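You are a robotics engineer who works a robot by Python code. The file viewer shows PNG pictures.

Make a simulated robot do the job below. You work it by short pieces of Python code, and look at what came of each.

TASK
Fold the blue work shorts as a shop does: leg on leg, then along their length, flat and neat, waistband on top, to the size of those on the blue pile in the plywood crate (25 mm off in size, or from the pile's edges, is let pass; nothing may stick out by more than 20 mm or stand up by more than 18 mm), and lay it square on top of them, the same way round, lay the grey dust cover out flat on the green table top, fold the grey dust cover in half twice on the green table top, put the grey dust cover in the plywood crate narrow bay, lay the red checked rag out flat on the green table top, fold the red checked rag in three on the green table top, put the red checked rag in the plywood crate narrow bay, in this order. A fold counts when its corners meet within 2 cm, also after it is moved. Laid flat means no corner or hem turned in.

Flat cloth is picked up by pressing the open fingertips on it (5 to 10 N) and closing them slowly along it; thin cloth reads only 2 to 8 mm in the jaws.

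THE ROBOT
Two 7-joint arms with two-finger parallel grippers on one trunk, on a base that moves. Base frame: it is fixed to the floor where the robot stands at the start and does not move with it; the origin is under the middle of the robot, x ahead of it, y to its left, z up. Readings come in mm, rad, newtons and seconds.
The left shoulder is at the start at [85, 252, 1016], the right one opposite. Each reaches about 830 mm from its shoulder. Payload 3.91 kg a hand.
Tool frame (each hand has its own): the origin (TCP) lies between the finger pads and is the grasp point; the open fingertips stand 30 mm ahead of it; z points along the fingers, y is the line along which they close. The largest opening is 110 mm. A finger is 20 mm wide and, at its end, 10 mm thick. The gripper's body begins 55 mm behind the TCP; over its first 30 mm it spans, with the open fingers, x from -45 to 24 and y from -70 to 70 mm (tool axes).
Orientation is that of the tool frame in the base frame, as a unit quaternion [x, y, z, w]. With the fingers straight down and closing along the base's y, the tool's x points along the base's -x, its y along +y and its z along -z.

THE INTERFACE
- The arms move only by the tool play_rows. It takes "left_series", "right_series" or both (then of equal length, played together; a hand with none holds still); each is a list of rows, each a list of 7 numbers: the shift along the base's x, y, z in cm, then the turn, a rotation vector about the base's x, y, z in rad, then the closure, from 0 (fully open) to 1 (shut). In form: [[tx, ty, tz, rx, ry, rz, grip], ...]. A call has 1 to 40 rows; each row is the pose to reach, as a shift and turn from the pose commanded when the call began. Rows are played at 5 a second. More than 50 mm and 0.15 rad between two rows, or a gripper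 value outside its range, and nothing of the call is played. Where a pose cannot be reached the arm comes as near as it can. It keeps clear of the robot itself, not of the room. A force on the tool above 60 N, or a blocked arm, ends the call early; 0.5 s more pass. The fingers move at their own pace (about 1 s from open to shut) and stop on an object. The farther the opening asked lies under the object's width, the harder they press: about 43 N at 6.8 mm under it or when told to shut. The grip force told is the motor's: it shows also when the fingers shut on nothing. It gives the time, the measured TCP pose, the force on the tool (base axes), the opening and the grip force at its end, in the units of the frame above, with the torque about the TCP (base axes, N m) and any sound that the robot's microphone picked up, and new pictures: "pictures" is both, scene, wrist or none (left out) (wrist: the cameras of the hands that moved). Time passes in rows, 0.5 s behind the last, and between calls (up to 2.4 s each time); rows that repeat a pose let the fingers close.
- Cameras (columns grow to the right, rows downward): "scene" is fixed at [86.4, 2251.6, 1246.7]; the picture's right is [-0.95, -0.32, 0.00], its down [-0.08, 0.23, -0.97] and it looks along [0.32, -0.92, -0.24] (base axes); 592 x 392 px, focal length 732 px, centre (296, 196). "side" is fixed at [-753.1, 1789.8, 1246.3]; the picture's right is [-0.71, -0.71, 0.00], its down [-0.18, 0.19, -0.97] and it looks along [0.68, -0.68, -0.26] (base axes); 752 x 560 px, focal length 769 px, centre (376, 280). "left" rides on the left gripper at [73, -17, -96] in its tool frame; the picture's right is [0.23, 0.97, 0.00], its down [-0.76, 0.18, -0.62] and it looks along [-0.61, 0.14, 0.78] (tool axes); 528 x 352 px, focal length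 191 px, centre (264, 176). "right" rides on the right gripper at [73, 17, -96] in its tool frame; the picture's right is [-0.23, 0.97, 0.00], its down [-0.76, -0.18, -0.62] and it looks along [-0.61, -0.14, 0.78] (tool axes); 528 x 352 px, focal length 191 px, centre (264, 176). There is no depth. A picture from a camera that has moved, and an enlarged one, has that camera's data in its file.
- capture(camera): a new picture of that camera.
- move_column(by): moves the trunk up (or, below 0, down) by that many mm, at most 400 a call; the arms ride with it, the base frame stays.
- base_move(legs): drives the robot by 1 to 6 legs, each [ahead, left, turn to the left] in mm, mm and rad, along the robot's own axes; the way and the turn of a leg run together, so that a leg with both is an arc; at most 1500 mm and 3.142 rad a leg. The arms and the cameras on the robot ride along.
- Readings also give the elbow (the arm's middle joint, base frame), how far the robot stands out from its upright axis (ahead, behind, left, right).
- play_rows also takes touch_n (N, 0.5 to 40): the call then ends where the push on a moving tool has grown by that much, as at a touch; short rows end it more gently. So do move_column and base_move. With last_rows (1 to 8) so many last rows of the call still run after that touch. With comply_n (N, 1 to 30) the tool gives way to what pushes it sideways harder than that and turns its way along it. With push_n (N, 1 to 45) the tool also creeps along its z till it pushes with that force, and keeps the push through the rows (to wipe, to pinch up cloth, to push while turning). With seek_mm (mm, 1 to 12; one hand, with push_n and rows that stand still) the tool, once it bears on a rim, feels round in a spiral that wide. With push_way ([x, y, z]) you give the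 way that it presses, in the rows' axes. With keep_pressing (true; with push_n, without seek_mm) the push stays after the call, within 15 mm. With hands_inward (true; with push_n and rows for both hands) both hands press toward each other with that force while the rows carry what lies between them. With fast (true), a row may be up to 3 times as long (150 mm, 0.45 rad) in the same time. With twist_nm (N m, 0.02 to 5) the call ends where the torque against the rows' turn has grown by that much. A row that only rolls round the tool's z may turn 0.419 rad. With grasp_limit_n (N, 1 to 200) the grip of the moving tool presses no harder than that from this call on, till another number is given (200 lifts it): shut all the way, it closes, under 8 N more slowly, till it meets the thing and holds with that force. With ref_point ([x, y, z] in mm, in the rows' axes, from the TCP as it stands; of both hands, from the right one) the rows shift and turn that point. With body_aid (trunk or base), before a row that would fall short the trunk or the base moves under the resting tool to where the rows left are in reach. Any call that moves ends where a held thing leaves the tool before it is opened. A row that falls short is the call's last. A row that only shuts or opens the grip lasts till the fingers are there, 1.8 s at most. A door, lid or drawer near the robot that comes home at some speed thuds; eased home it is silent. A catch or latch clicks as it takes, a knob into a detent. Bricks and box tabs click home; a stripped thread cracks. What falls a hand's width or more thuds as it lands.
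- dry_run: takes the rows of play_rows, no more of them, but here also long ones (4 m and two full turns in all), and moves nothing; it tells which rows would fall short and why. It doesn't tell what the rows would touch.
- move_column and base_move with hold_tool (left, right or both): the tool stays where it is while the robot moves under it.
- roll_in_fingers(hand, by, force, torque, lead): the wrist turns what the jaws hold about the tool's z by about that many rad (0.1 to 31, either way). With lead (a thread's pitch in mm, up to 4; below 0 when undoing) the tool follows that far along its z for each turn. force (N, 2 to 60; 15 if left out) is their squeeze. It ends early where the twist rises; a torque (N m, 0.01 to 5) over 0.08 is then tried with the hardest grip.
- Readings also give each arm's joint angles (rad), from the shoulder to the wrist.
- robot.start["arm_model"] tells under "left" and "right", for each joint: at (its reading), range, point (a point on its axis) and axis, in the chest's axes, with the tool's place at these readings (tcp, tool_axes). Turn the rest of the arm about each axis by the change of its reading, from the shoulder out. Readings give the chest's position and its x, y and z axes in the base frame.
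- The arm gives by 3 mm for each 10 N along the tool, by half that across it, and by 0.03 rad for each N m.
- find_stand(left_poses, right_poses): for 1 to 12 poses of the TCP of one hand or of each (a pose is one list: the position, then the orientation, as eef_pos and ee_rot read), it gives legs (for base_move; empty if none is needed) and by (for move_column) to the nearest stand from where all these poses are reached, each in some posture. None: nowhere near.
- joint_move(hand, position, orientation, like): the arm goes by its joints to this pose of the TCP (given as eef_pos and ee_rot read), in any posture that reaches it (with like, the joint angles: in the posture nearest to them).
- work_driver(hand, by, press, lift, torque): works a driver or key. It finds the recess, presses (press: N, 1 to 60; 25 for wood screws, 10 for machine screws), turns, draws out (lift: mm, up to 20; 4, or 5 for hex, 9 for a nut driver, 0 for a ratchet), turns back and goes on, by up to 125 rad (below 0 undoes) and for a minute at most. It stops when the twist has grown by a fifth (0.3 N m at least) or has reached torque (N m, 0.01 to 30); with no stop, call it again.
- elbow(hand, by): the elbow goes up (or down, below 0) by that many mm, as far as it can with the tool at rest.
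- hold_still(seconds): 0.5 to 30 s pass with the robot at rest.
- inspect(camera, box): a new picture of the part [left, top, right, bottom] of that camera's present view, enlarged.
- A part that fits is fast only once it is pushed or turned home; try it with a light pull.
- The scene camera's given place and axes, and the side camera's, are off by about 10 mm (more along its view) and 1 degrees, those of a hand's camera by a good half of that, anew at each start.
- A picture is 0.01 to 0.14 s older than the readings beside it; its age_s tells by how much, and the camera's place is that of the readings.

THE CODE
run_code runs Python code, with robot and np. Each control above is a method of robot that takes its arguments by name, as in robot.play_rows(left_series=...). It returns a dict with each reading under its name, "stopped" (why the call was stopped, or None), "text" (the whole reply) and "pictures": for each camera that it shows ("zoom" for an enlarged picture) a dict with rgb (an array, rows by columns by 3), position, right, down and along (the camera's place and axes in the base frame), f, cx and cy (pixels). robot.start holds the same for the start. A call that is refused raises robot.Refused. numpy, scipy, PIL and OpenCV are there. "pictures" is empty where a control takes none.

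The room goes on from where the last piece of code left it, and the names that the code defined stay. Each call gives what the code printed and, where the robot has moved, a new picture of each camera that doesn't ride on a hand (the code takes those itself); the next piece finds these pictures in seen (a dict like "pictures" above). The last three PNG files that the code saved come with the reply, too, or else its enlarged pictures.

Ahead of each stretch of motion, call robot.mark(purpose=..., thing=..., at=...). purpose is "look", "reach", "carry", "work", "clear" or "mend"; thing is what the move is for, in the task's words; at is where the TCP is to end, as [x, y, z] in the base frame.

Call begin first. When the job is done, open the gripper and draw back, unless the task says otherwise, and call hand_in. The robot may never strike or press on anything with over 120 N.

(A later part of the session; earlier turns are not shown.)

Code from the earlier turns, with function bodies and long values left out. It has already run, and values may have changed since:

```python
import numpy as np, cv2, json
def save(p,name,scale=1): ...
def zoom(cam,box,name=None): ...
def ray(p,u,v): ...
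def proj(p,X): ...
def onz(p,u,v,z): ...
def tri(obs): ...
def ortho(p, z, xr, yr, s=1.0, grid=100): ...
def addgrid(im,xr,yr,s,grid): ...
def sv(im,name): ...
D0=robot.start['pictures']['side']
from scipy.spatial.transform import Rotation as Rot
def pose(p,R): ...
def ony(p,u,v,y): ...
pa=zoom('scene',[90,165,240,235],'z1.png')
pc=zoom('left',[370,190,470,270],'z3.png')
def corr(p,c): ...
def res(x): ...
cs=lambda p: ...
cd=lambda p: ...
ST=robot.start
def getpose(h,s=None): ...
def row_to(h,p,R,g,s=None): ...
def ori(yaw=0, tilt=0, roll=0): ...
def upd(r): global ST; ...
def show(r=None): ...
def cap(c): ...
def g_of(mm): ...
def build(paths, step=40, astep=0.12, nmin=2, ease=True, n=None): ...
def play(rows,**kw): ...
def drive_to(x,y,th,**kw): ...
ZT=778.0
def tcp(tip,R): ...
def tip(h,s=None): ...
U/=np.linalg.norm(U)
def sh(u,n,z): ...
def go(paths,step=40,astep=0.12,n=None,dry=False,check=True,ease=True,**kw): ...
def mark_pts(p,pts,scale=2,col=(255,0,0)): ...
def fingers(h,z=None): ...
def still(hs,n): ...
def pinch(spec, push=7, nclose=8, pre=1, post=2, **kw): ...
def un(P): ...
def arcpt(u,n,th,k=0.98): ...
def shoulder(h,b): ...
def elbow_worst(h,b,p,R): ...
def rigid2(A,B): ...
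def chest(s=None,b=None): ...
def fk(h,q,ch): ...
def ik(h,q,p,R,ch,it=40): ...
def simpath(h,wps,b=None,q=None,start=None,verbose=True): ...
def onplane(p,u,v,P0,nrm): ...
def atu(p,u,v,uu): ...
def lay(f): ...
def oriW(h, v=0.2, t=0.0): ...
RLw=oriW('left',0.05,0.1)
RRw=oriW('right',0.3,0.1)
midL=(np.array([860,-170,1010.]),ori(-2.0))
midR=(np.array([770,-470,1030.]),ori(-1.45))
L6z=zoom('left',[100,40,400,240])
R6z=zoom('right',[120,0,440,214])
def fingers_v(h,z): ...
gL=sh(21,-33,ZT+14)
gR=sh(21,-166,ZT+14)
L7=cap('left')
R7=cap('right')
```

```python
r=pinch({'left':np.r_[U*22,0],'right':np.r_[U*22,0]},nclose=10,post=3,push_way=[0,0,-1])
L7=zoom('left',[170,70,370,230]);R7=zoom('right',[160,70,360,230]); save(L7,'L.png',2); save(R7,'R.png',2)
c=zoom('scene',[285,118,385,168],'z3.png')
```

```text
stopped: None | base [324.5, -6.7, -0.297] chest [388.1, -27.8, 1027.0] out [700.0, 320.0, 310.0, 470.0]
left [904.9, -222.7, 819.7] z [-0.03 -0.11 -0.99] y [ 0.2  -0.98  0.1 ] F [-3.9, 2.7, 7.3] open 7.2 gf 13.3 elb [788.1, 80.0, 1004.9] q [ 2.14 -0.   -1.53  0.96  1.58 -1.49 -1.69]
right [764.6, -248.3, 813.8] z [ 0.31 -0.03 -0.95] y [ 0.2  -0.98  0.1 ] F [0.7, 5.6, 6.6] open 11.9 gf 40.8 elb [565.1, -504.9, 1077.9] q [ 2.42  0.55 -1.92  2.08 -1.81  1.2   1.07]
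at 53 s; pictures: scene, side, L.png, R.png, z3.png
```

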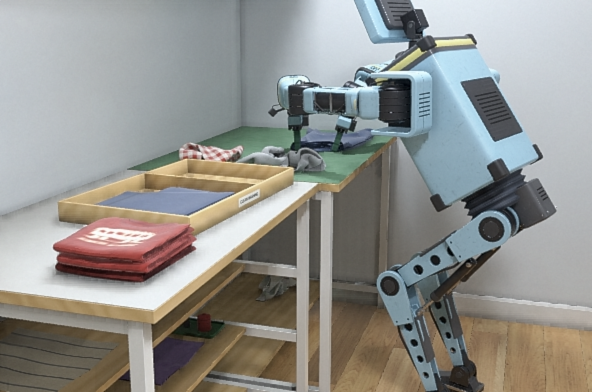

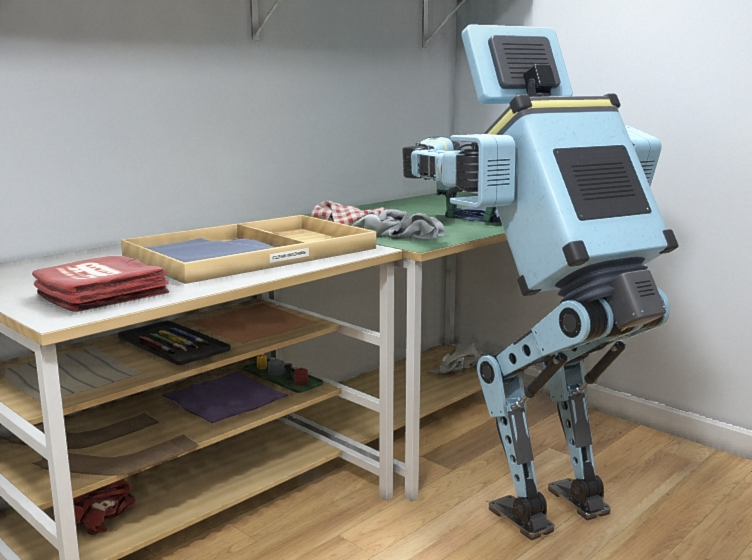

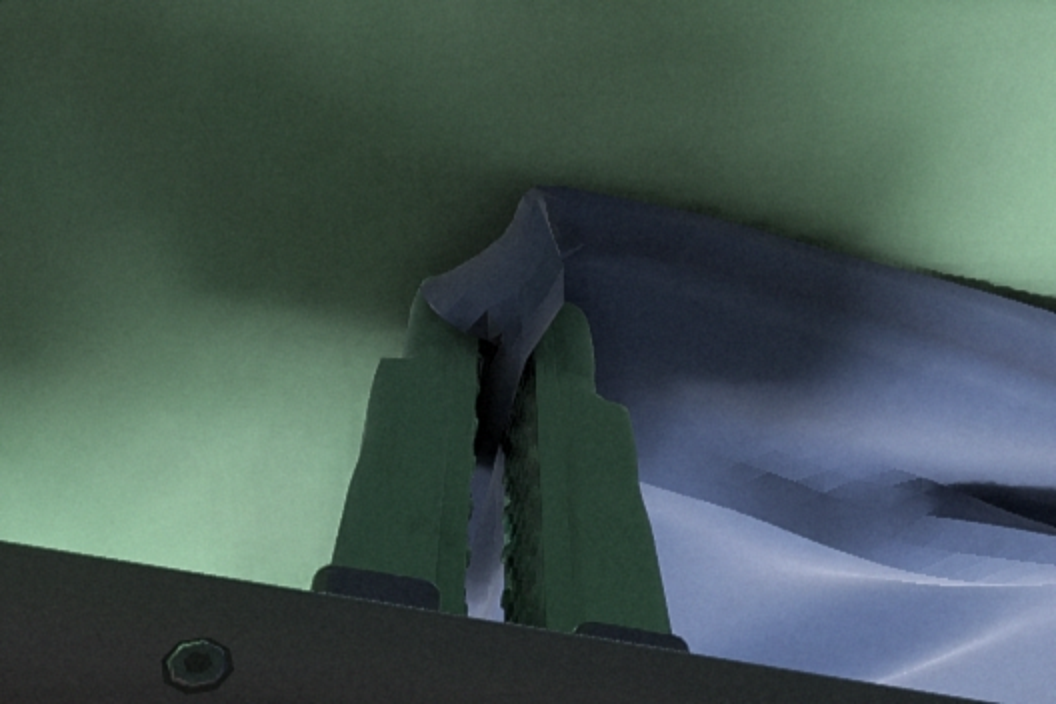

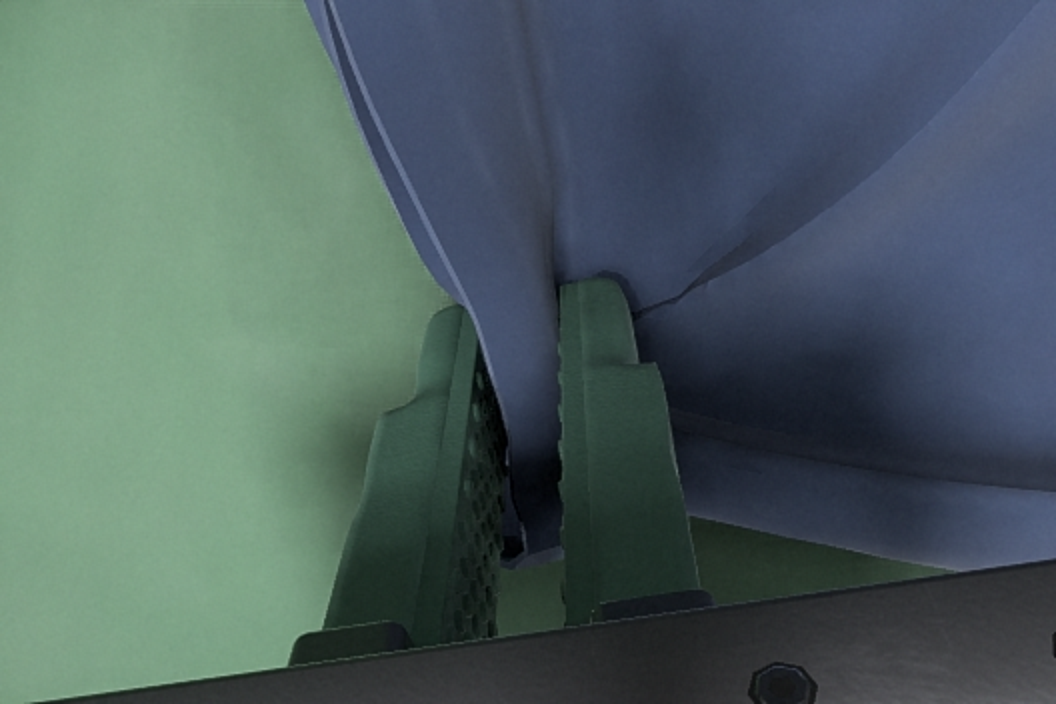

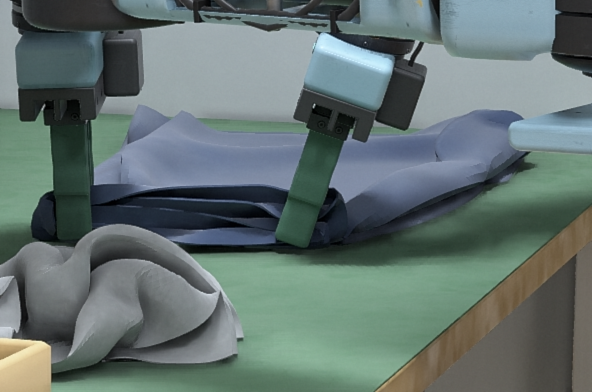

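```python
def pair_state():
    tl,tr=tip('left'),tip('right'); m=(tl+tr)/2; d=tl-tr
    return m,np.arctan2(d[1],d[0]),np.linalg.norm(d[:2])
m0,a0,w0=pair_state(); print(m0,a0,w0)
RL_0=getpose('left')[1]; RR_0=getpose('right')[1]
def pair(m,a,pitch=0.1,w=None,dz=5.):
    # m: mid of fingertips, a: direction right->left, pitch: fingers toward the legs' direction
    w=w or w0; n=np.array([np.cos(a),np.sin(a),0]); Rz=Rot.from_rotvec([0,0,a-a0]); Rp=Rot.from_rotvec(-n*(pitch-0.1))
    Rl=Rp*Rz*RL_0; Rr=Rp*Rz*RR_0; m=np.array(m,float)
    return (tcp(m+n*w/2+[0,0,dz/2],Rl),Rl),(tcp(m-n*w/2-[0,0,dz/2],Rr),Rr)
def gopair(W,g=None,**kw): return go({'left':[(*w[0],g) for w in W],'right':[(*w[1],g) for w in W]},**kw)
def simpair(W,**kw): return simpath('left',[w[0] for w in W],**kw),simpath('right',[w[1] for w in W],**kw)
hd=ST['robot x, y, heading'][2]
for pit in (0.4,0.6):
    W=[pair(m0+[-5,-5,90],a0+0.15,0.2),pair([822,-225,980],a0+0.6,0.35),pair([825,-200,1070],np.pi/2-0.08+hd,pit)]
    simpair(W); gopair(W,dry=True,step=30)
```

```text
[ 838.972 -237.562  787.605] 0.17723116290058286 132.03921246436005
left q [ 2.63  0.3  -1.35  1.56  1.64 -1.73 -0.35] min margin 0.28 j6 err 0 elbow [ 778.  191. 1163.] min y 93 z 1020
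right q [ 2.77  0.65 -1.56  1.79 -1.29  1.4  -0.37] min margin 0.20 j1 err 0 elbow [ 502. -512. 1173.] min y -520 z 1096
DRY 13 every row is in reach
left q [ 2.63  0.36 -1.37  1.75  1.49 -1.65 -0.24] min margin 0.33 j1 err 0 elbow [ 778.  209. 1162.] min y 93 z 1020
right q [ 2.8   0.7  -1.59  1.96 -1.48  1.31 -0.27] min margin 0.17 j1 err 0 elbow [ 487. -521. 1175.] min y -521 z 1096
DRY 13 every row is in reach
at 53 s; pictures: scene, side
```

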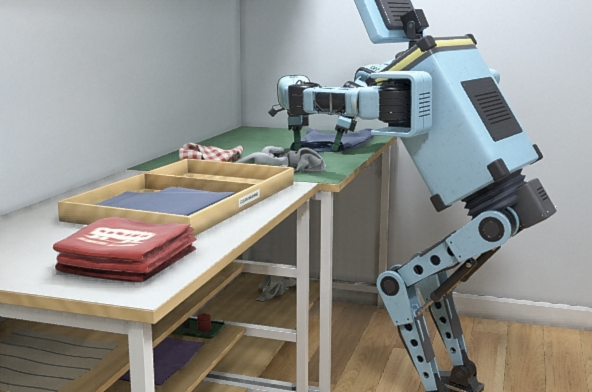

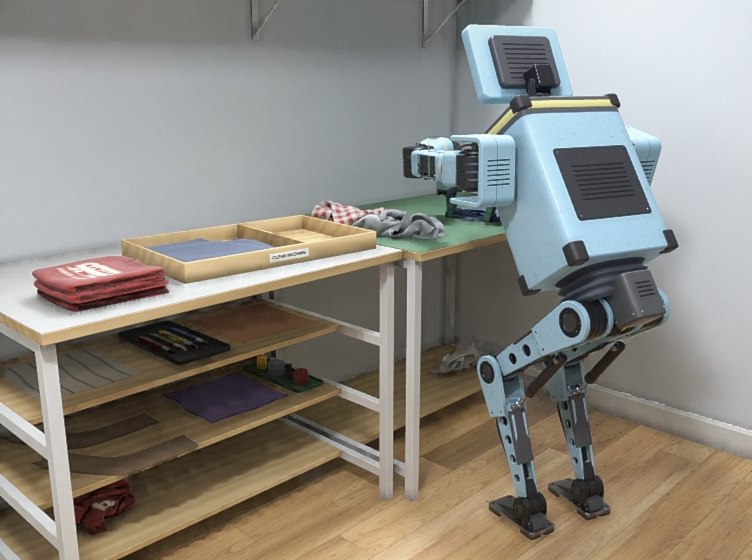

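```python
robot.mark(purpose='carry',thing='blue work shorts',at=[1040,740,1250])
W=[pair(m0+[-3,-10,100],a0+0.1,0.2),pair([826,-235,990],a0+0.5,0.32),pair([825,-205,1070],np.pi/2-0.08+hd,0.4)]
gopair(W,step=24)
r=upd(robot.move_column(by=225)); show()
c=zoom('scene',[230,0,430,180],'z.png')
L7=cap('left');R7=cap('right'); save(L7,'L.png',2); save(R7,'R.png',2)
```

```text
stopped: None | base [324.5, -6.7, -0.297] chest [389.2, -28.9, 1027.0] out [560.0, 320.0, 390.0, 500.0]
left [839.0, -139.8, 1096.4] z [ 0.35 -0.19 -0.92] y [ 0.86 -0.32  0.39] F [-1.1, -3.3, -1.7] open 7.2 gf 13.5 elb [778.9, 185.9, 1161.0] q [ 2.62  0.29 -1.36  1.56  1.63 -1.72 -0.34]
right [788.1, -273.5, 1090.2] z [ 0.45  0.15 -0.88] y [ 0.86 -0.32  0.39] F [0.9, 2.8, -0.7] open 7.2 gf 20.3 elb [515.0, -520.1, 1146.0] q [ 2.65  0.66 -1.41  1.8  -1.38  1.49 -0.36]
stopped: None | base [324.7, -6.8, -0.297] chest [320.9, -8.0, 1251.4] out [570.0, 280.0, 350.0, 480.0]
left [840.9, -140.8, 1319.9] z [ 0.34 -0.19 -0.92] y [ 0.87 -0.32  0.39] F [-1.1, -3.3, -1.1] open 7.2 gf 12.8 elb [727.9, 151.9, 1330.0] q [ 1.96  0.14 -1.07  1.28  1.28 -1.89 -0.58]
right [790.1, -274.5, 1312.3] z [ 0.45  0.15 -0.88] y [ 0.87 -0.32  0.38] F [1.2, 2.7, -1.7] open 7.2 gf 20.0 elb [495.9, -477.8, 1334.8] q [ 2.01  0.53 -1.23  1.55 -1.56  1.6  -0.52]
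at 61 s; pictures: scene, side, z.png, L.png, R.png
```

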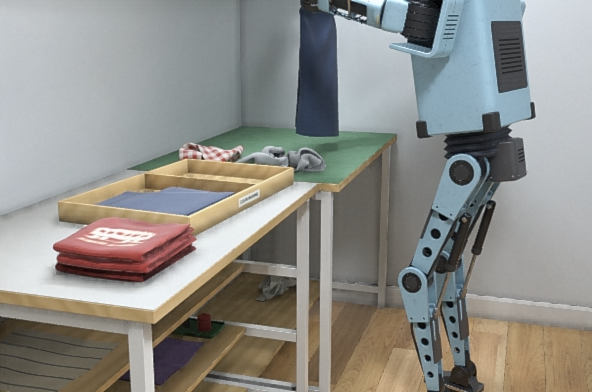

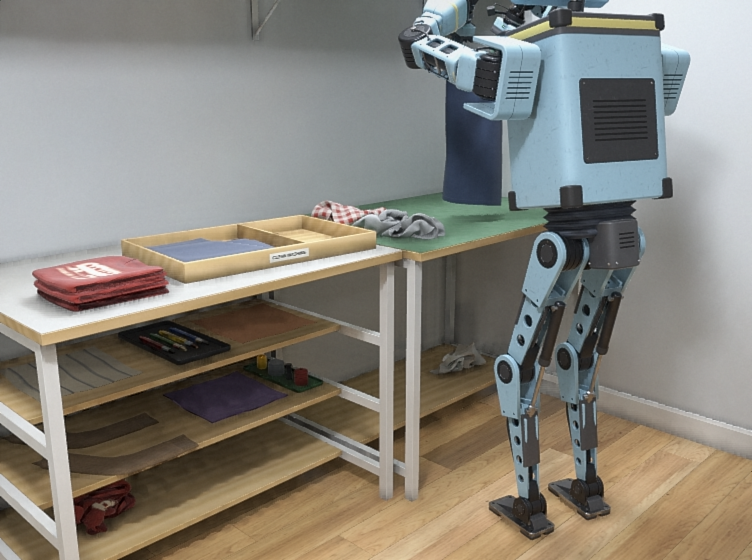

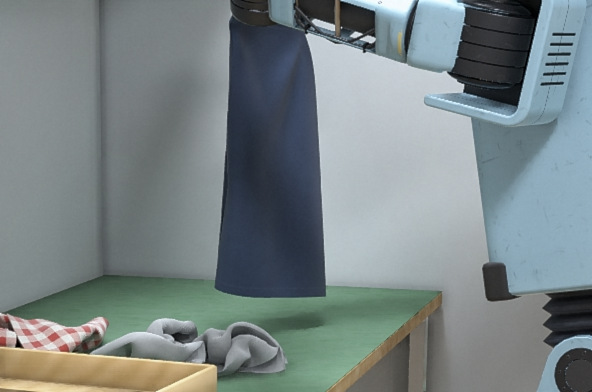

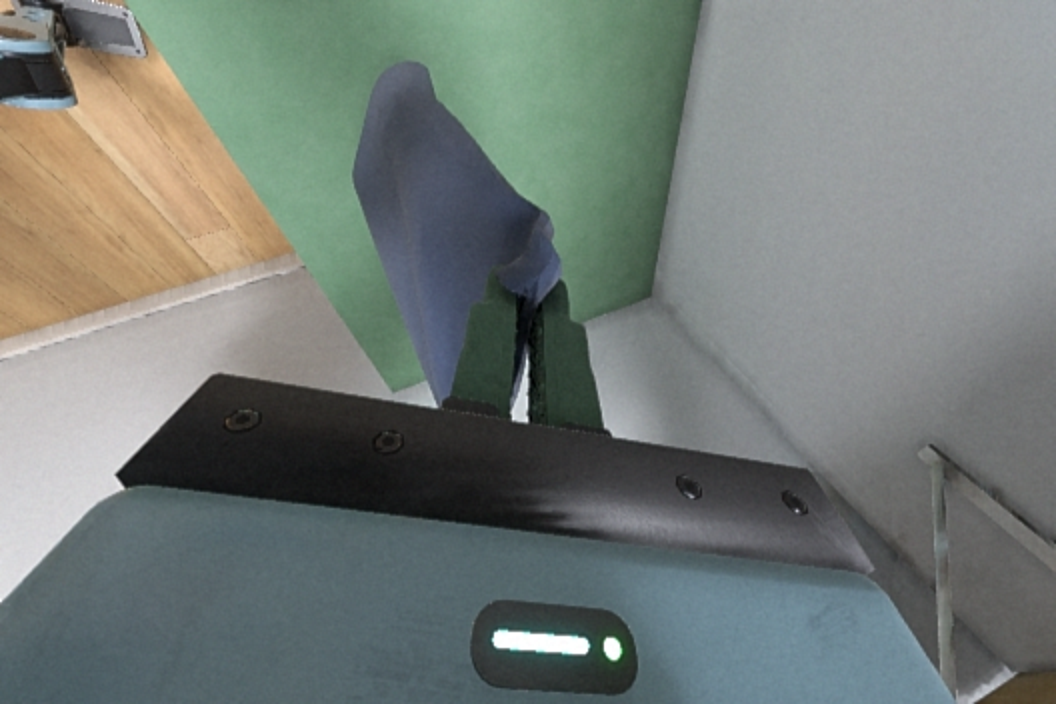

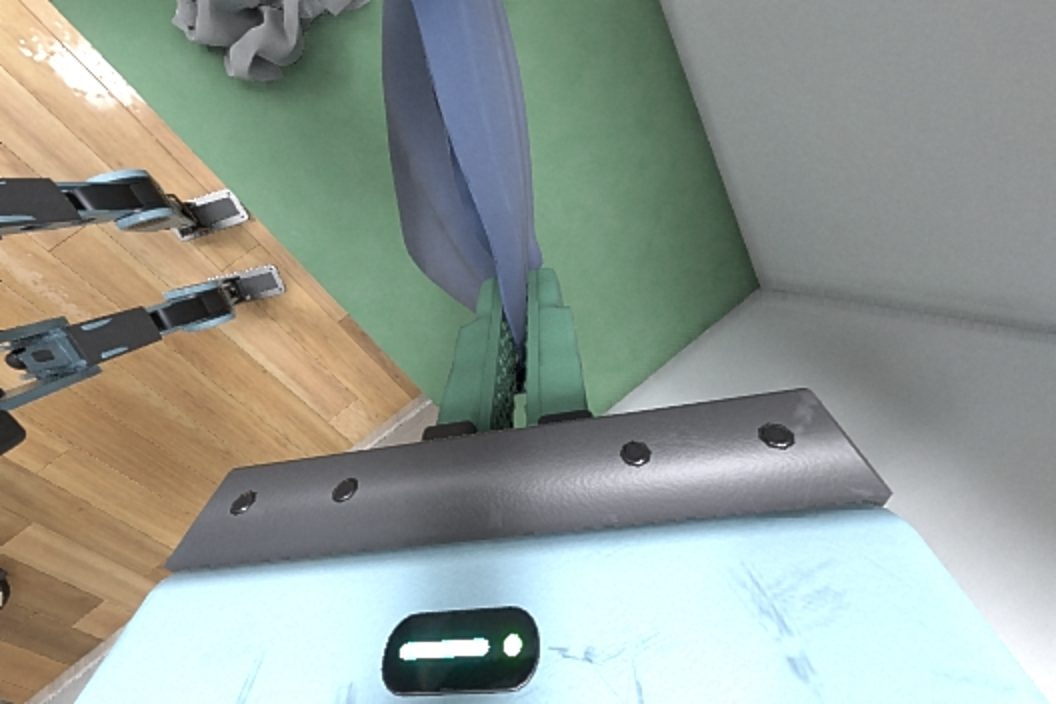

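```python
def onx(p,u,v,x):
    o,d=ray(p,u,v); return o+d*(x-o[0])/d[0]
b1_=onx(cd(D0),254,38,1325); b2_=onx(cd(D0),425,45,1325); print(b1_,b2_)
print(ony(cd(D0),279,0,b1_[1]),ony(cd(D0),466,0,b2_[1]))
dz=zoom('side',[410,60,560,240],'z2.png')
print(tri([(cs(c),216,291),(cd(dz),255,438)]),tri([(cs(c),325,296),(cd(dz),434,450)]))
print(dz['rgb'].shape)
```

```text
[1325.     262.318 1362.2  ] [1325.    -551.681 1364.531]
[1192.638  262.318 1467.43 ] [1128.955 -551.681 1517.4  ]
(array([ 908.8, -204.9,  842.9]), [2.6, 2.6]) (array([ 752.7, -317.3,  831. ]), [1.9, 1.9])
(560, 752, 3)
at 63 s; pictures: z2.png
```

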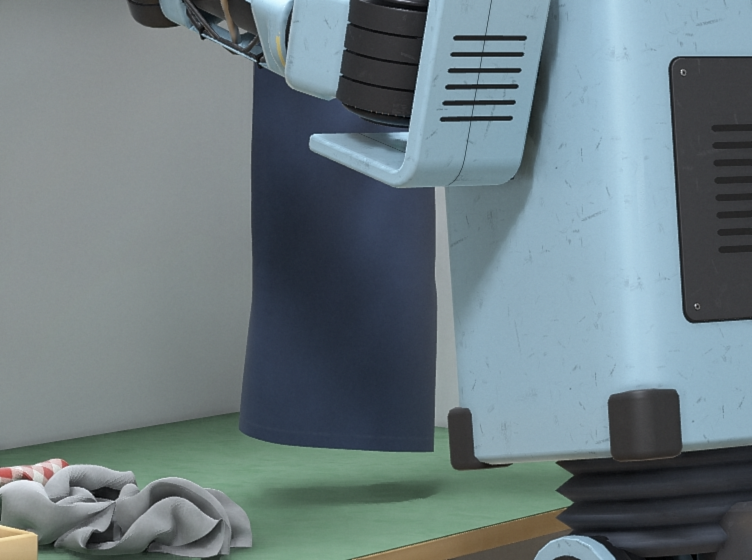

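```python
print(ony(cs(c),270,297,-200),ony(cs(c),216,291,-150))
drive_to(440,765,0)
print(pair_state())
L8=cap('left');R8=cap('right'); save(L8,'L.png',2); save(R8,'R.png',2)
c=zoom('scene',[60,0,400,250],'z.png')
```

```text
[ 814.799 -200.     841.494] [ 890.819 -150.     854.506]
stopped: stopped in leg 1: the robot was blocked (the scanner: something stands in the base's way); the commanded pose is now the measured one | base [370.4, 166.5, -0.23] chest [367.2, 165.2, 1251.5] out [560.0, 280.0, 350.0, 470.0]
left [894.8, 68.9, 1321.5] z [ 0.36 -0.16 -0.92] y [ 0.88 -0.26  0.39] F [-0.5, -1.8, -1.4] open 7.2 gf 12.9 elb [763.0, 353.1, 1330.9] q [ 1.96  0.14 -1.07  1.28  1.28 -1.89 -0.58]
right [853.7, -67.1, 1313.1] z [ 0.44  0.18 -0.88] y [ 0.88 -0.26  0.38] F [0.5, 1.4, -1.7] open 7.2 gf 19.8 elb [576.2, -291.0, 1334.9] q [ 2.02  0.53 -1.23  1.55 -1.56  1.6  -0.52]
(array([ 886.118,    1.108, 1290.262]), np.float64(1.2724811166212529), np.float64(131.56994811779506))
at 72 s; pictures: scene, side, L.png, R.png, z.png
```

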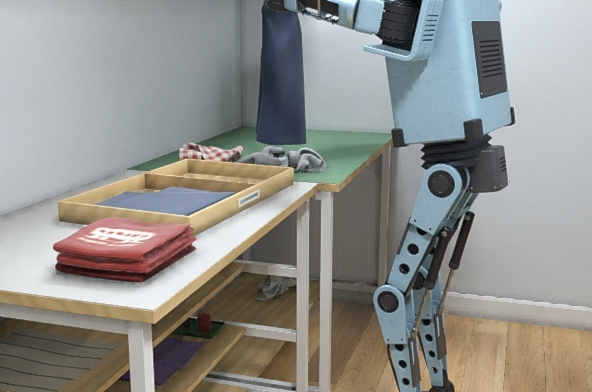

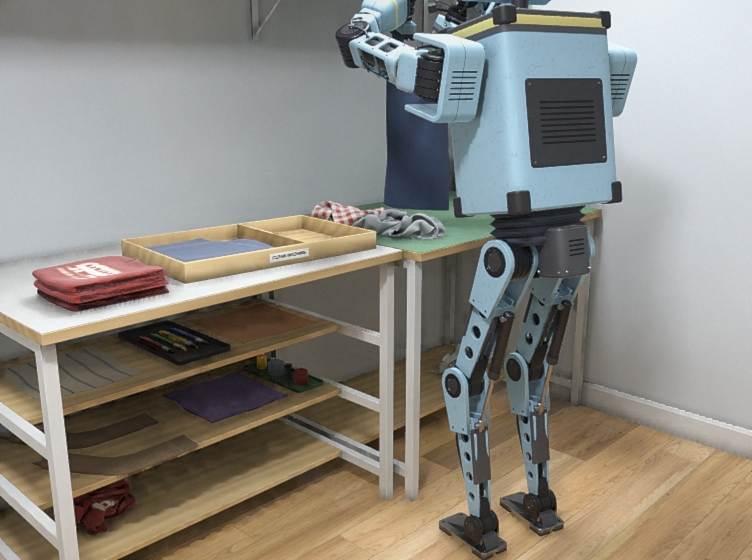

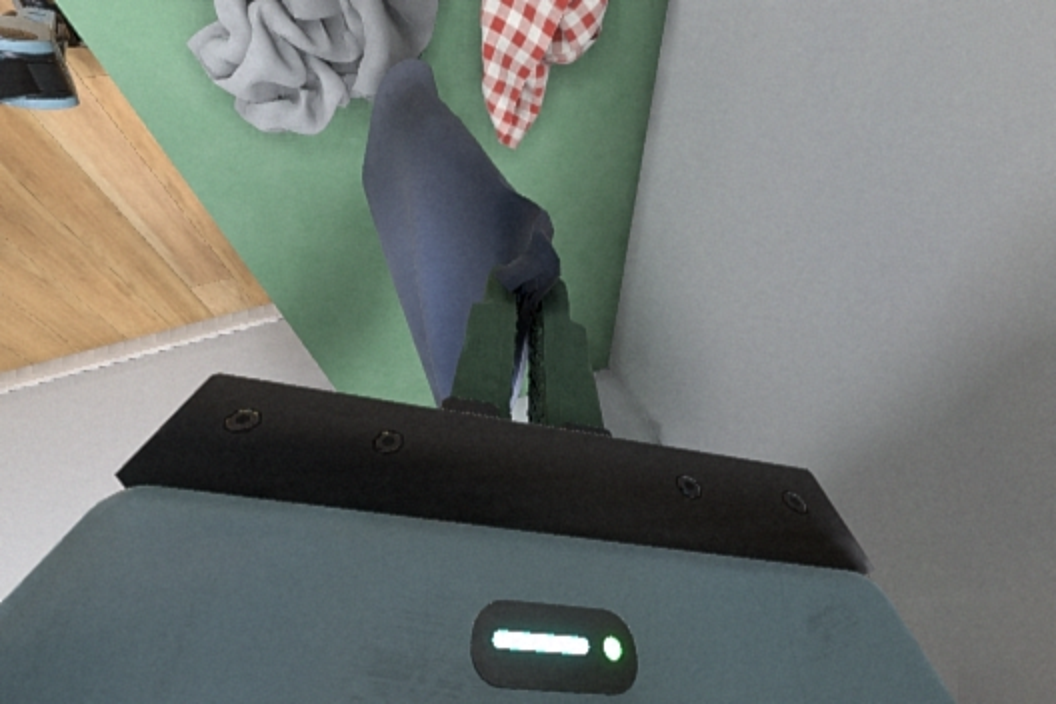

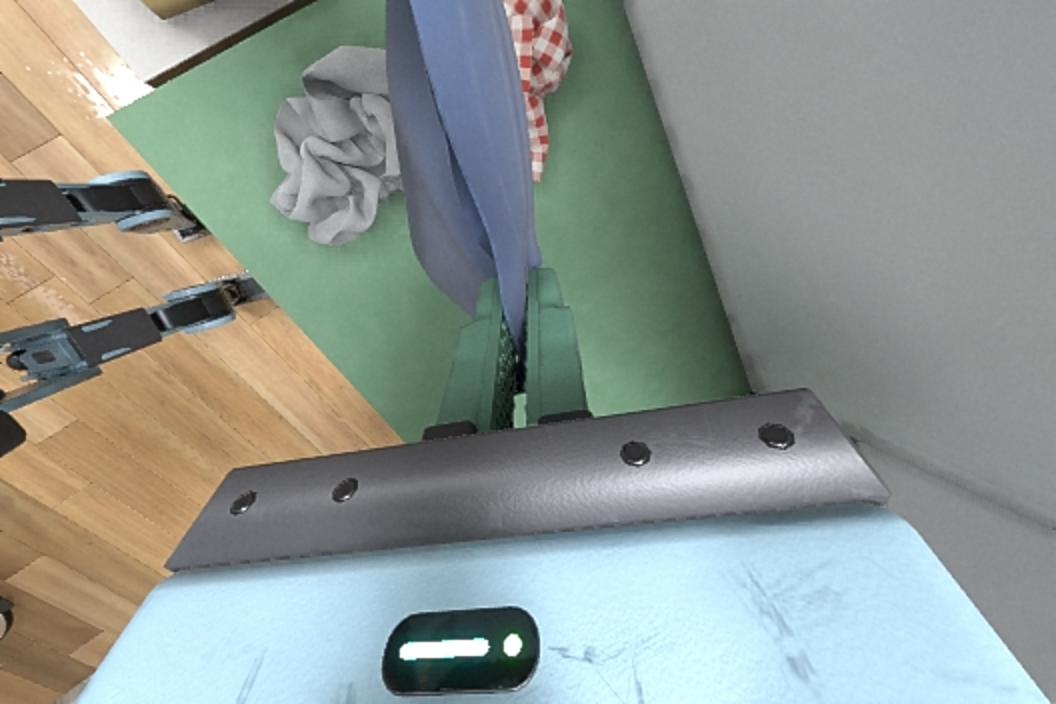

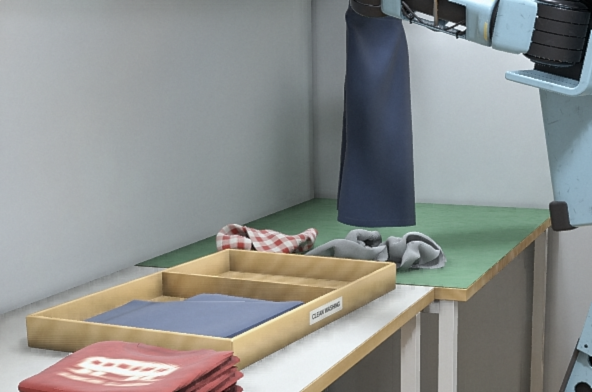

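```python
def drive_via(pts,**kw):
    b=np.array(ST['robot x, y, heading'],float); legs=[]
    for x,y,th in pts:
        dx,dy=x-b[0],y-b[1]; dt=th-b[2]; c,s=np.cos(b[2]),np.sin(b[2]); l=np.array([c*dx+s*dy,-s*dx+c*dy])
        if abs(dt)>1e-3: l=np.linalg.solve(np.array([[np.sin(dt),-(1-np.cos(dt))],[1-np.cos(dt),np.sin(dt)]])/dt,l)
        legs.append([float(l[0]),float(l[1]),float(dt)]); b=np.array([x,y,th],float)
    r=upd(robot.base_move(legs=legs,**kw)); show(); return r
drive_via([(290,250,-0.15),(310,560,0),(440,765,0)])
print(pair_state())
L8=cap('left');R8=cap('right'); save(L8,'L.png',2); save(R8,'R.png',2)
c=zoom('scene',[30,0,400,250],'z.png')
```

```text
stopped: None | base [439.6, 764.8, -0.004] chest [439.1, 765.4, 1251.5] out [560.0, 280.0, 350.0, 470.0]
left [974.6, 788.7, 1320.8] z [ 0.38 -0.08 -0.92] y [ 0.92 -0.06  0.39] F [0.0, -1.3, -0.8] open 7.2 gf 12.6 elb [783.1, 1036.0, 1329.9] q [ 1.96  0.14 -1.07  1.28  1.28 -1.89 -0.58]
right [964.9, 647.2, 1312.9] z [ 0.38  0.27 -0.88] y [ 0.92 -0.06  0.38] F [0.0, 1.3, -1.6] open 6.8 gf 19.8 elb [744.1, 366.1, 1334.9] q [ 2.02  0.53 -1.23  1.55 -1.56  1.6  -0.52]
(array([ 981.238,  720.829, 1289.799]), np.float64(1.4964609881231419), np.float64(131.34647487514565))
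at 80 s; pictures: scene, side, L.png, R.png, z.png
```

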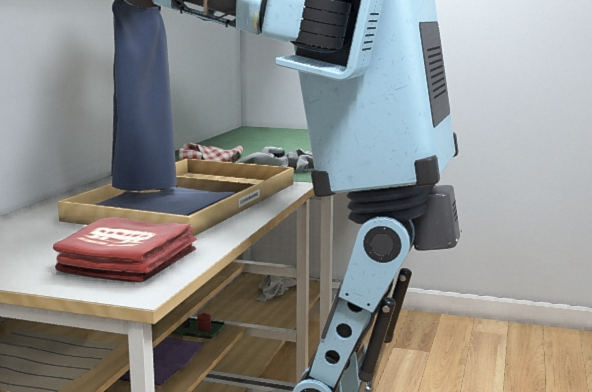

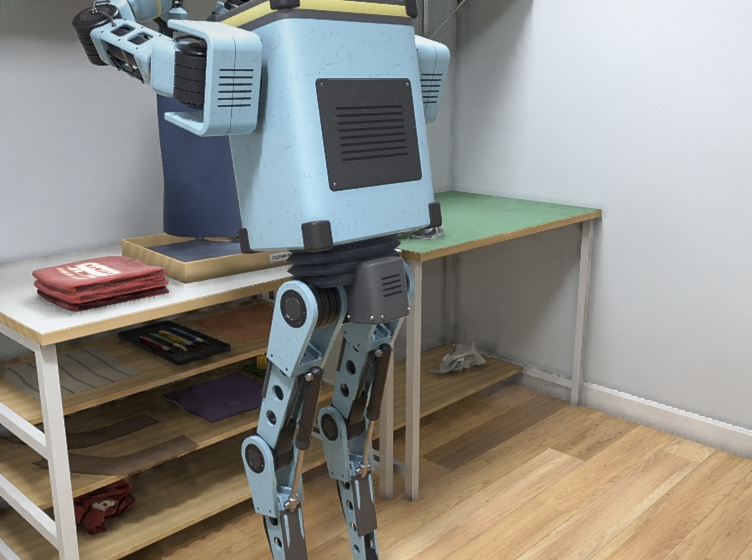

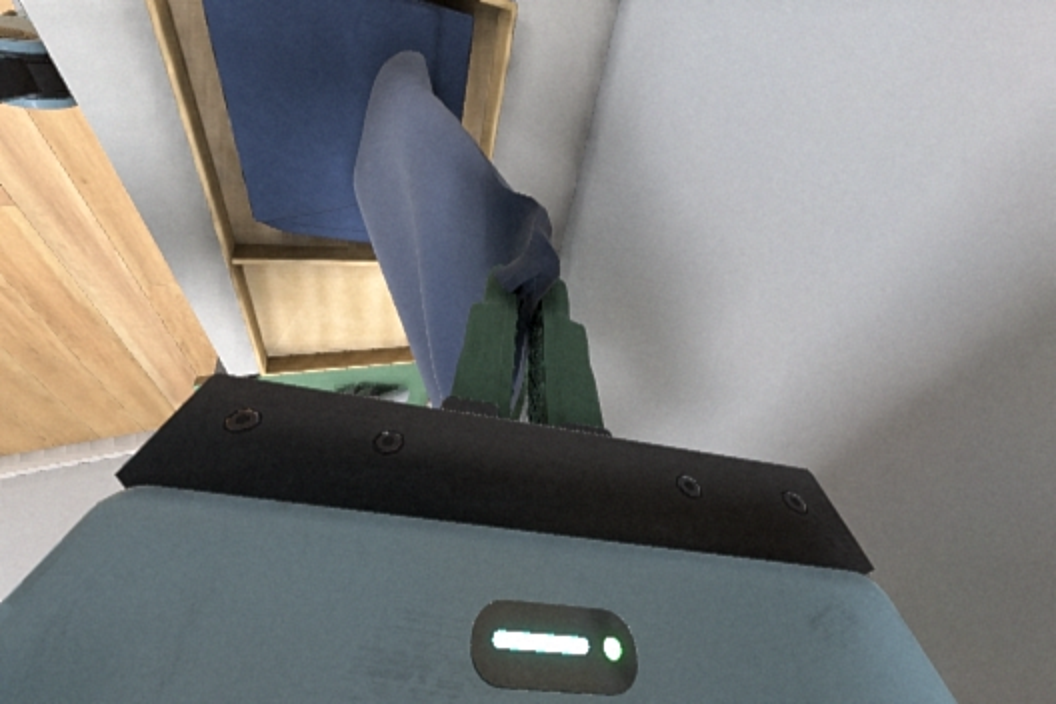

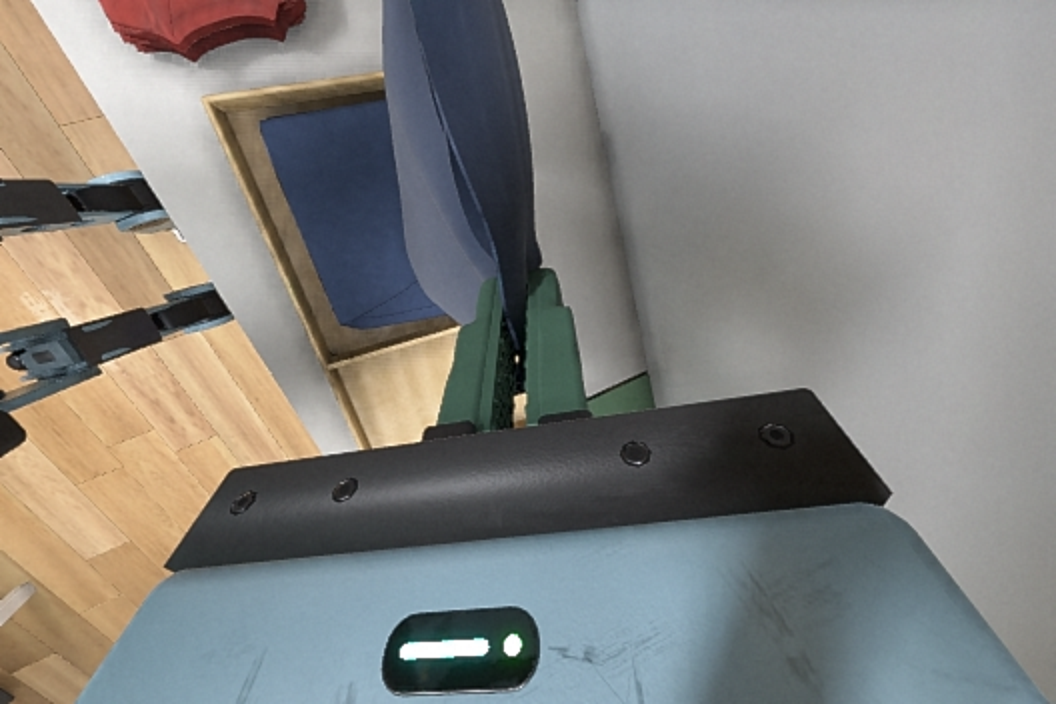

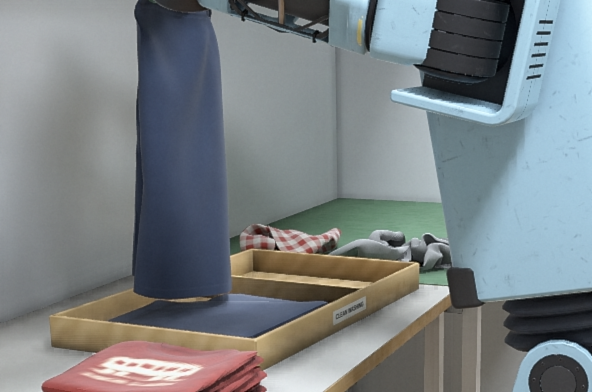

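```python
L8z=zoom('left',[60,0,280,200]);R8z=zoom('right',[90,20,300,200])
sv(np.hstack([ortho(L8z,807,(720,1180),(450,950),1.2,50),ortho(R8z,807,(720,1180),(450,950),1.2,50)]),'o1.png')
c=zoom('scene',[80,140,230,235],'z1.png')
dz=zoom('side',[130,180,280,290],'z2.png')
```

```text
at 82 s; pictures: o1.png, z1.png, z2.png
```

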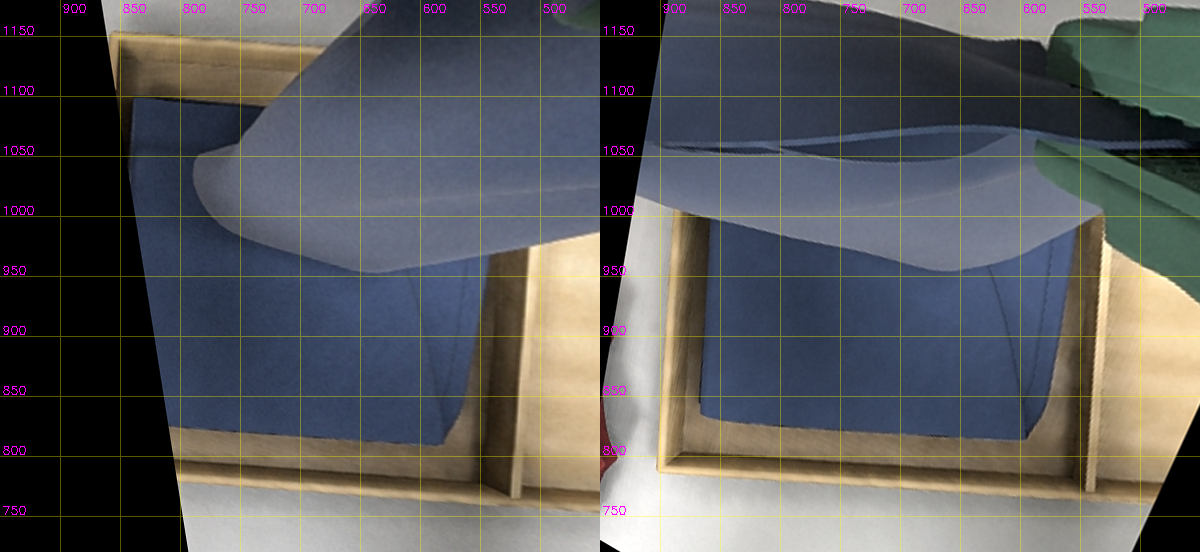

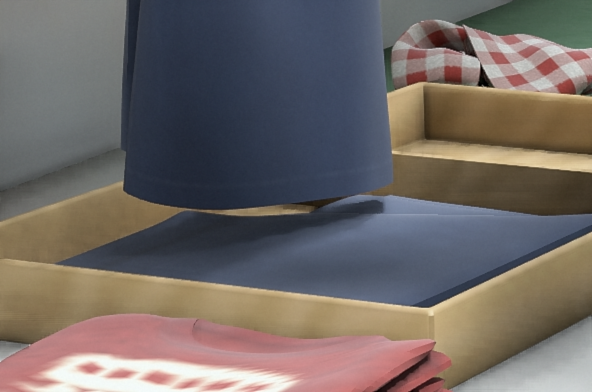

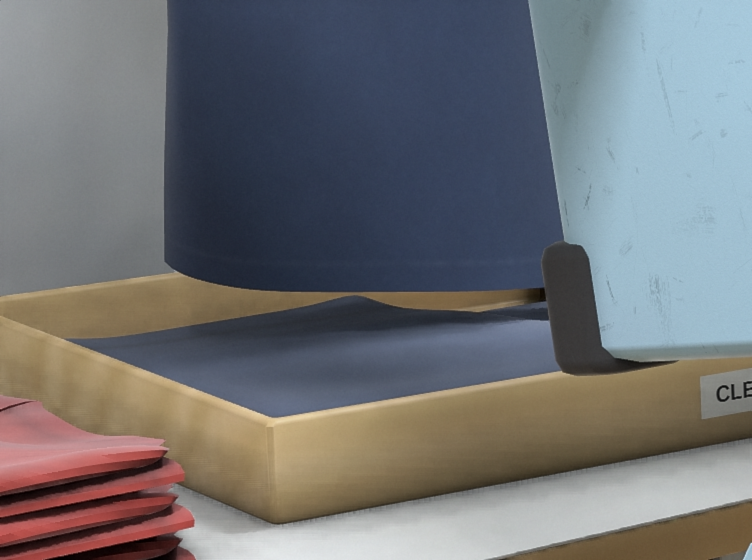

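```python
print(tri([(cs(c),125,187),(cd(dz),165,262)]))
for z in (825,835,845,855):
    A=np.array([onz(cs(c),u,v,z)[:2] for u,v in [(125,187),(140,198),(170,206),(220,209),(270,207),(320,200),(360,192),(392,183)]])
    B=np.array([onz(cd(dz),u,v,z)[:2] for u,v in [(165,262),(190,278),(240,288),(300,291),(400,292),(480,290),(545,288)]])
    print(z,'\n',A.round(0).tolist(),'\n',B.round(0).tolist())
print('pile corners L',onz(L8,255/2,221/2,807),onz(L8,474/2,15/2,807),'R',onz(R8,260/2,122/2,807),onz(R8,341/2,325/2,807))
print(tri([(L8,255/2,221/2),(R8,341/2,325/2),(cs(pa),573,166)]),tri([(R8,260/2,122/2),(pc,327,201)]))
print('crate near-left',onz(R8,202/2,97/2,826),'divider near',onz(R8,328/2,366/2,826),onz(L8,232/2,262/2,826),'far-left',onz(L8,517/2,2/2,826))
```

```text
(array([1035.4,  788.2,  856.7]), [2.8, 2.8])
825 
 [[1119.0, 657.0], [1093.0, 682.0], [1063.0, 695.0], [1029.0, 692.0], [1002.0, 676.0], [981.0, 648.0], [968.0, 619.0], [960.0, 588.0]] 
 [[1166.0, 715.0], [1117.0, 728.0], [1074.0, 723.0], [1045.0, 704.0], [1005.0, 667.0], [980.0, 633.0], [960.0, 605.0]]
835 
 [[1095.0, 695.0], [1069.0, 719.0], [1040.0, 732.0], [1007.0, 729.0], [980.0, 714.0], [960.0, 686.0], [947.0, 657.0], [940.0, 627.0]] 
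 [[1121.0, 741.0], [1073.0, 754.0], [1031.0, 748.0], [1002.0, 730.0], [964.0, 694.0], [939.0, 661.0], [920.0, 633.0]]
845 
 [[1071.0, 733.0], [1046.0, 756.0], [1017.0, 769.0], [984.0, 766.0], [959.0, 751.0], [939.0, 724.0], [926.0, 696.0], [919.0, 667.0]] 
 [[1076.0, 766.0], [1028.0, 779.0], [988.0, 774.0], [960.0, 756.0], [922.0, 720.0], [898.0, 688.0], [879.0, 661.0]]
855 
 [[1046.0, 771.0], [1022.0, 794.0], [994.0, 806.0], [962.0, 803.0], [937.0, 788.0], [918.0, 762.0], [906.0, 735.0], [899.0, 706.0]] 
 [[1030.0, 792.0], [984.0, 804.0], [944.0, 799.0], [917.0, 781.0], [880.0, 747.0], [857.0, 715.0], [838.0, 689.0]]
pile corners L [809.125 581.288 807.   ] [1099.517  839.961  807.   ] R [835.527 865.498 807.   ] [814.702 596.216 807.   ]
(array([810. , 590. , 814.8]), [4.5, 9.5, 7.6]) (array([839.6, 861.7, 808.4]), [4.9, 4.9])
crate near-left [793.227 896.077 826.   ] divider near [776.933 548.948 826.   ] [770.289 530.841 826.   ] far-left [1145.04   860.225  826.   ]
at 82 s; pictures: none, as the robot has not moved
```

```python
AC=np.pi/2-0.078
FW=np.array([np.sin(AC),-np.cos(AC),0]); LW=np.array([np.cos(AC),np.sin(AC),0])
def cp(x,z,y1000=735): # point on the pile's axis
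    return np.array([x,y1000+(x-1000)*FW[1]/FW[0],z])
wq=w0-1.5
W1=[pair(cp(1060,1292),AC,0.5,wq),pair(cp(1112,1272),AC,0.6,wq)]
W2=[pair(cp(1040,1222),AC,0.45,wq),pair(cp(915,1148),AC,0.25,wq),pair(cp(800,1085),AC,0.05,wq)]
W3=[pair(cp(735,1052),AC,-0.05,wq)]
W4=[pair(cp(835,1062),AC,0.0,wq),pair(cp(950,950),AC,0.0,wq),pair(cp(1060,840,750),AC,0.1,wq)]
simpair(W1);simpair(W1+W2);simpair(W1+W2+W3);simpair(W1+W2+W3+W4)
gopair(W1+W2+W3,dry=True)
gopair(W1+W2+W3+W4,dry=True,step=48)
```

```text
left q [ 1.96  0.03 -1.15  0.84  1.08 -1.53 -0.88] min margin 0.20 j6 err 0 elbow [ 784.  998. 1326.] min y 998 z 1326
right q [ 1.96  0.36 -1.29  1.14 -1.76  1.35 -0.82] min margin 0.46 j6 err 0 elbow [ 769.  420. 1323.] min y 385 z 1323
left q [ 1.5   0.36 -1.11  2.03  1.46 -1.95 -0.04] min margin 0.06 j6 err 0 elbow [ 775. 1108. 1180.] min y 998 z 1180
right q [ 1.68  0.69 -1.33  2.2  -1.55  1.45 -0.02] min margin 0.31 j4 err 0 elbow [ 730.  321. 1233.] min y 321 z 1233
left q [ 1.41  0.38 -1.14  2.19  1.51 -1.94  0.12] min margin 0.06 j6 err 0 elbow [ 765. 1113. 1150.] min y 998 z 1150
right q [ 1.6   0.71 -1.37  2.36 -1.57  1.41  0.13] min margin 0.16 j4 err 0 elbow [ 726.  318. 1213.] min y 318 z 1213
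left q [ 1.41 -0.19 -1.27  0.24  1.15 -1.22 -1.19] min margin 0.06 j6 err 0 elbow [ 765.  924. 1147.] min y 924 z 1132
right q [ 1.37  0.19 -1.44  0.76 -1.66  1.09 -1.03] min margin 0.16 j4 err 0 elbow [ 767.  478. 1127.] min y 318 z 1127
DRY 16 every row is in reach
DRY 31 every row is in reach
at 82 s; pictures: scene, side
```

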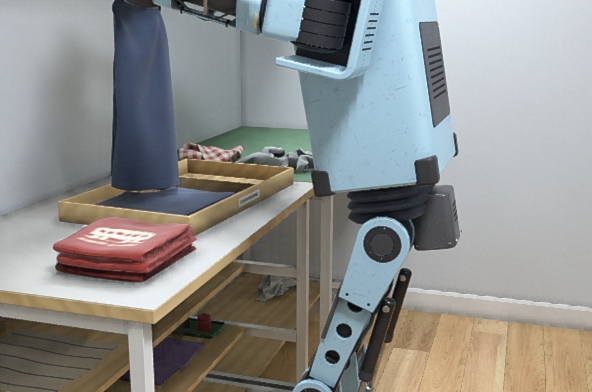

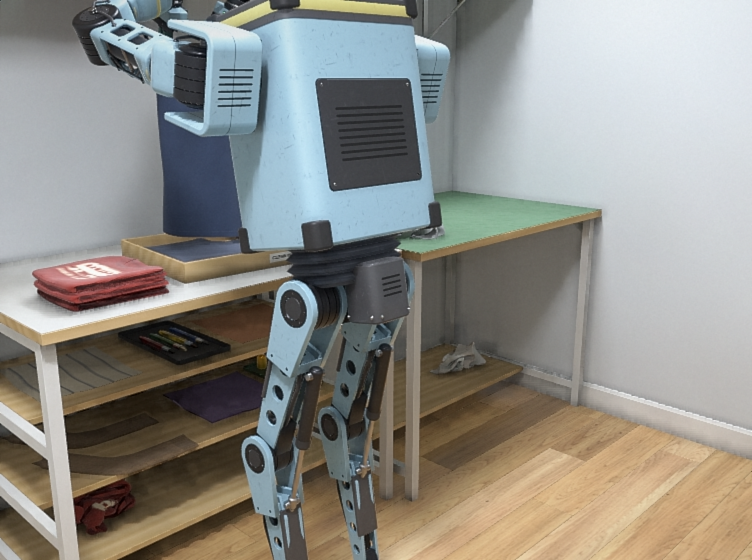

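```python
robot.mark(purpose='work',thing='blue work shorts',at=[1060,750,865])
gopair(W1+W2,step=20)
L8=cap('left');R8=cap('right'); save(L8,'L.png',2); save(R8,'R.png',2)
c=zoom('scene',[60,60,300,235],'z1.png')
```

```text
stopped: None | base [439.7, 764.9, -0.004] chest [438.1, 765.0, 1251.7] out [410.0, 280.0, 430.0, 510.0]
left [802.6, 817.2, 1117.6] z [ 0.05 -0.06 -1.  ] y [ 1.   -0.05  0.06] F [0.2, -0.7, -0.8] open 6.8 gf 11.8 elb [774.9, 1127.1, 1235.0] q [ 1.69  0.43 -1.31  2.04  1.57 -1.75 -0.02]
right [792.5, 676.7, 1111.1] z [ 0.07  0.3  -0.95] y [ 1.   -0.06  0.05] F [0.4, -0.1, -1.3] open 6.8 gf 19.3 elb [729.0, 320.9, 1234.8] q [ 1.68  0.7  -1.34  2.2  -1.55  1.45 -0.02]
at 89 s; pictures: scene, side, L.png, R.png, z1.png
```

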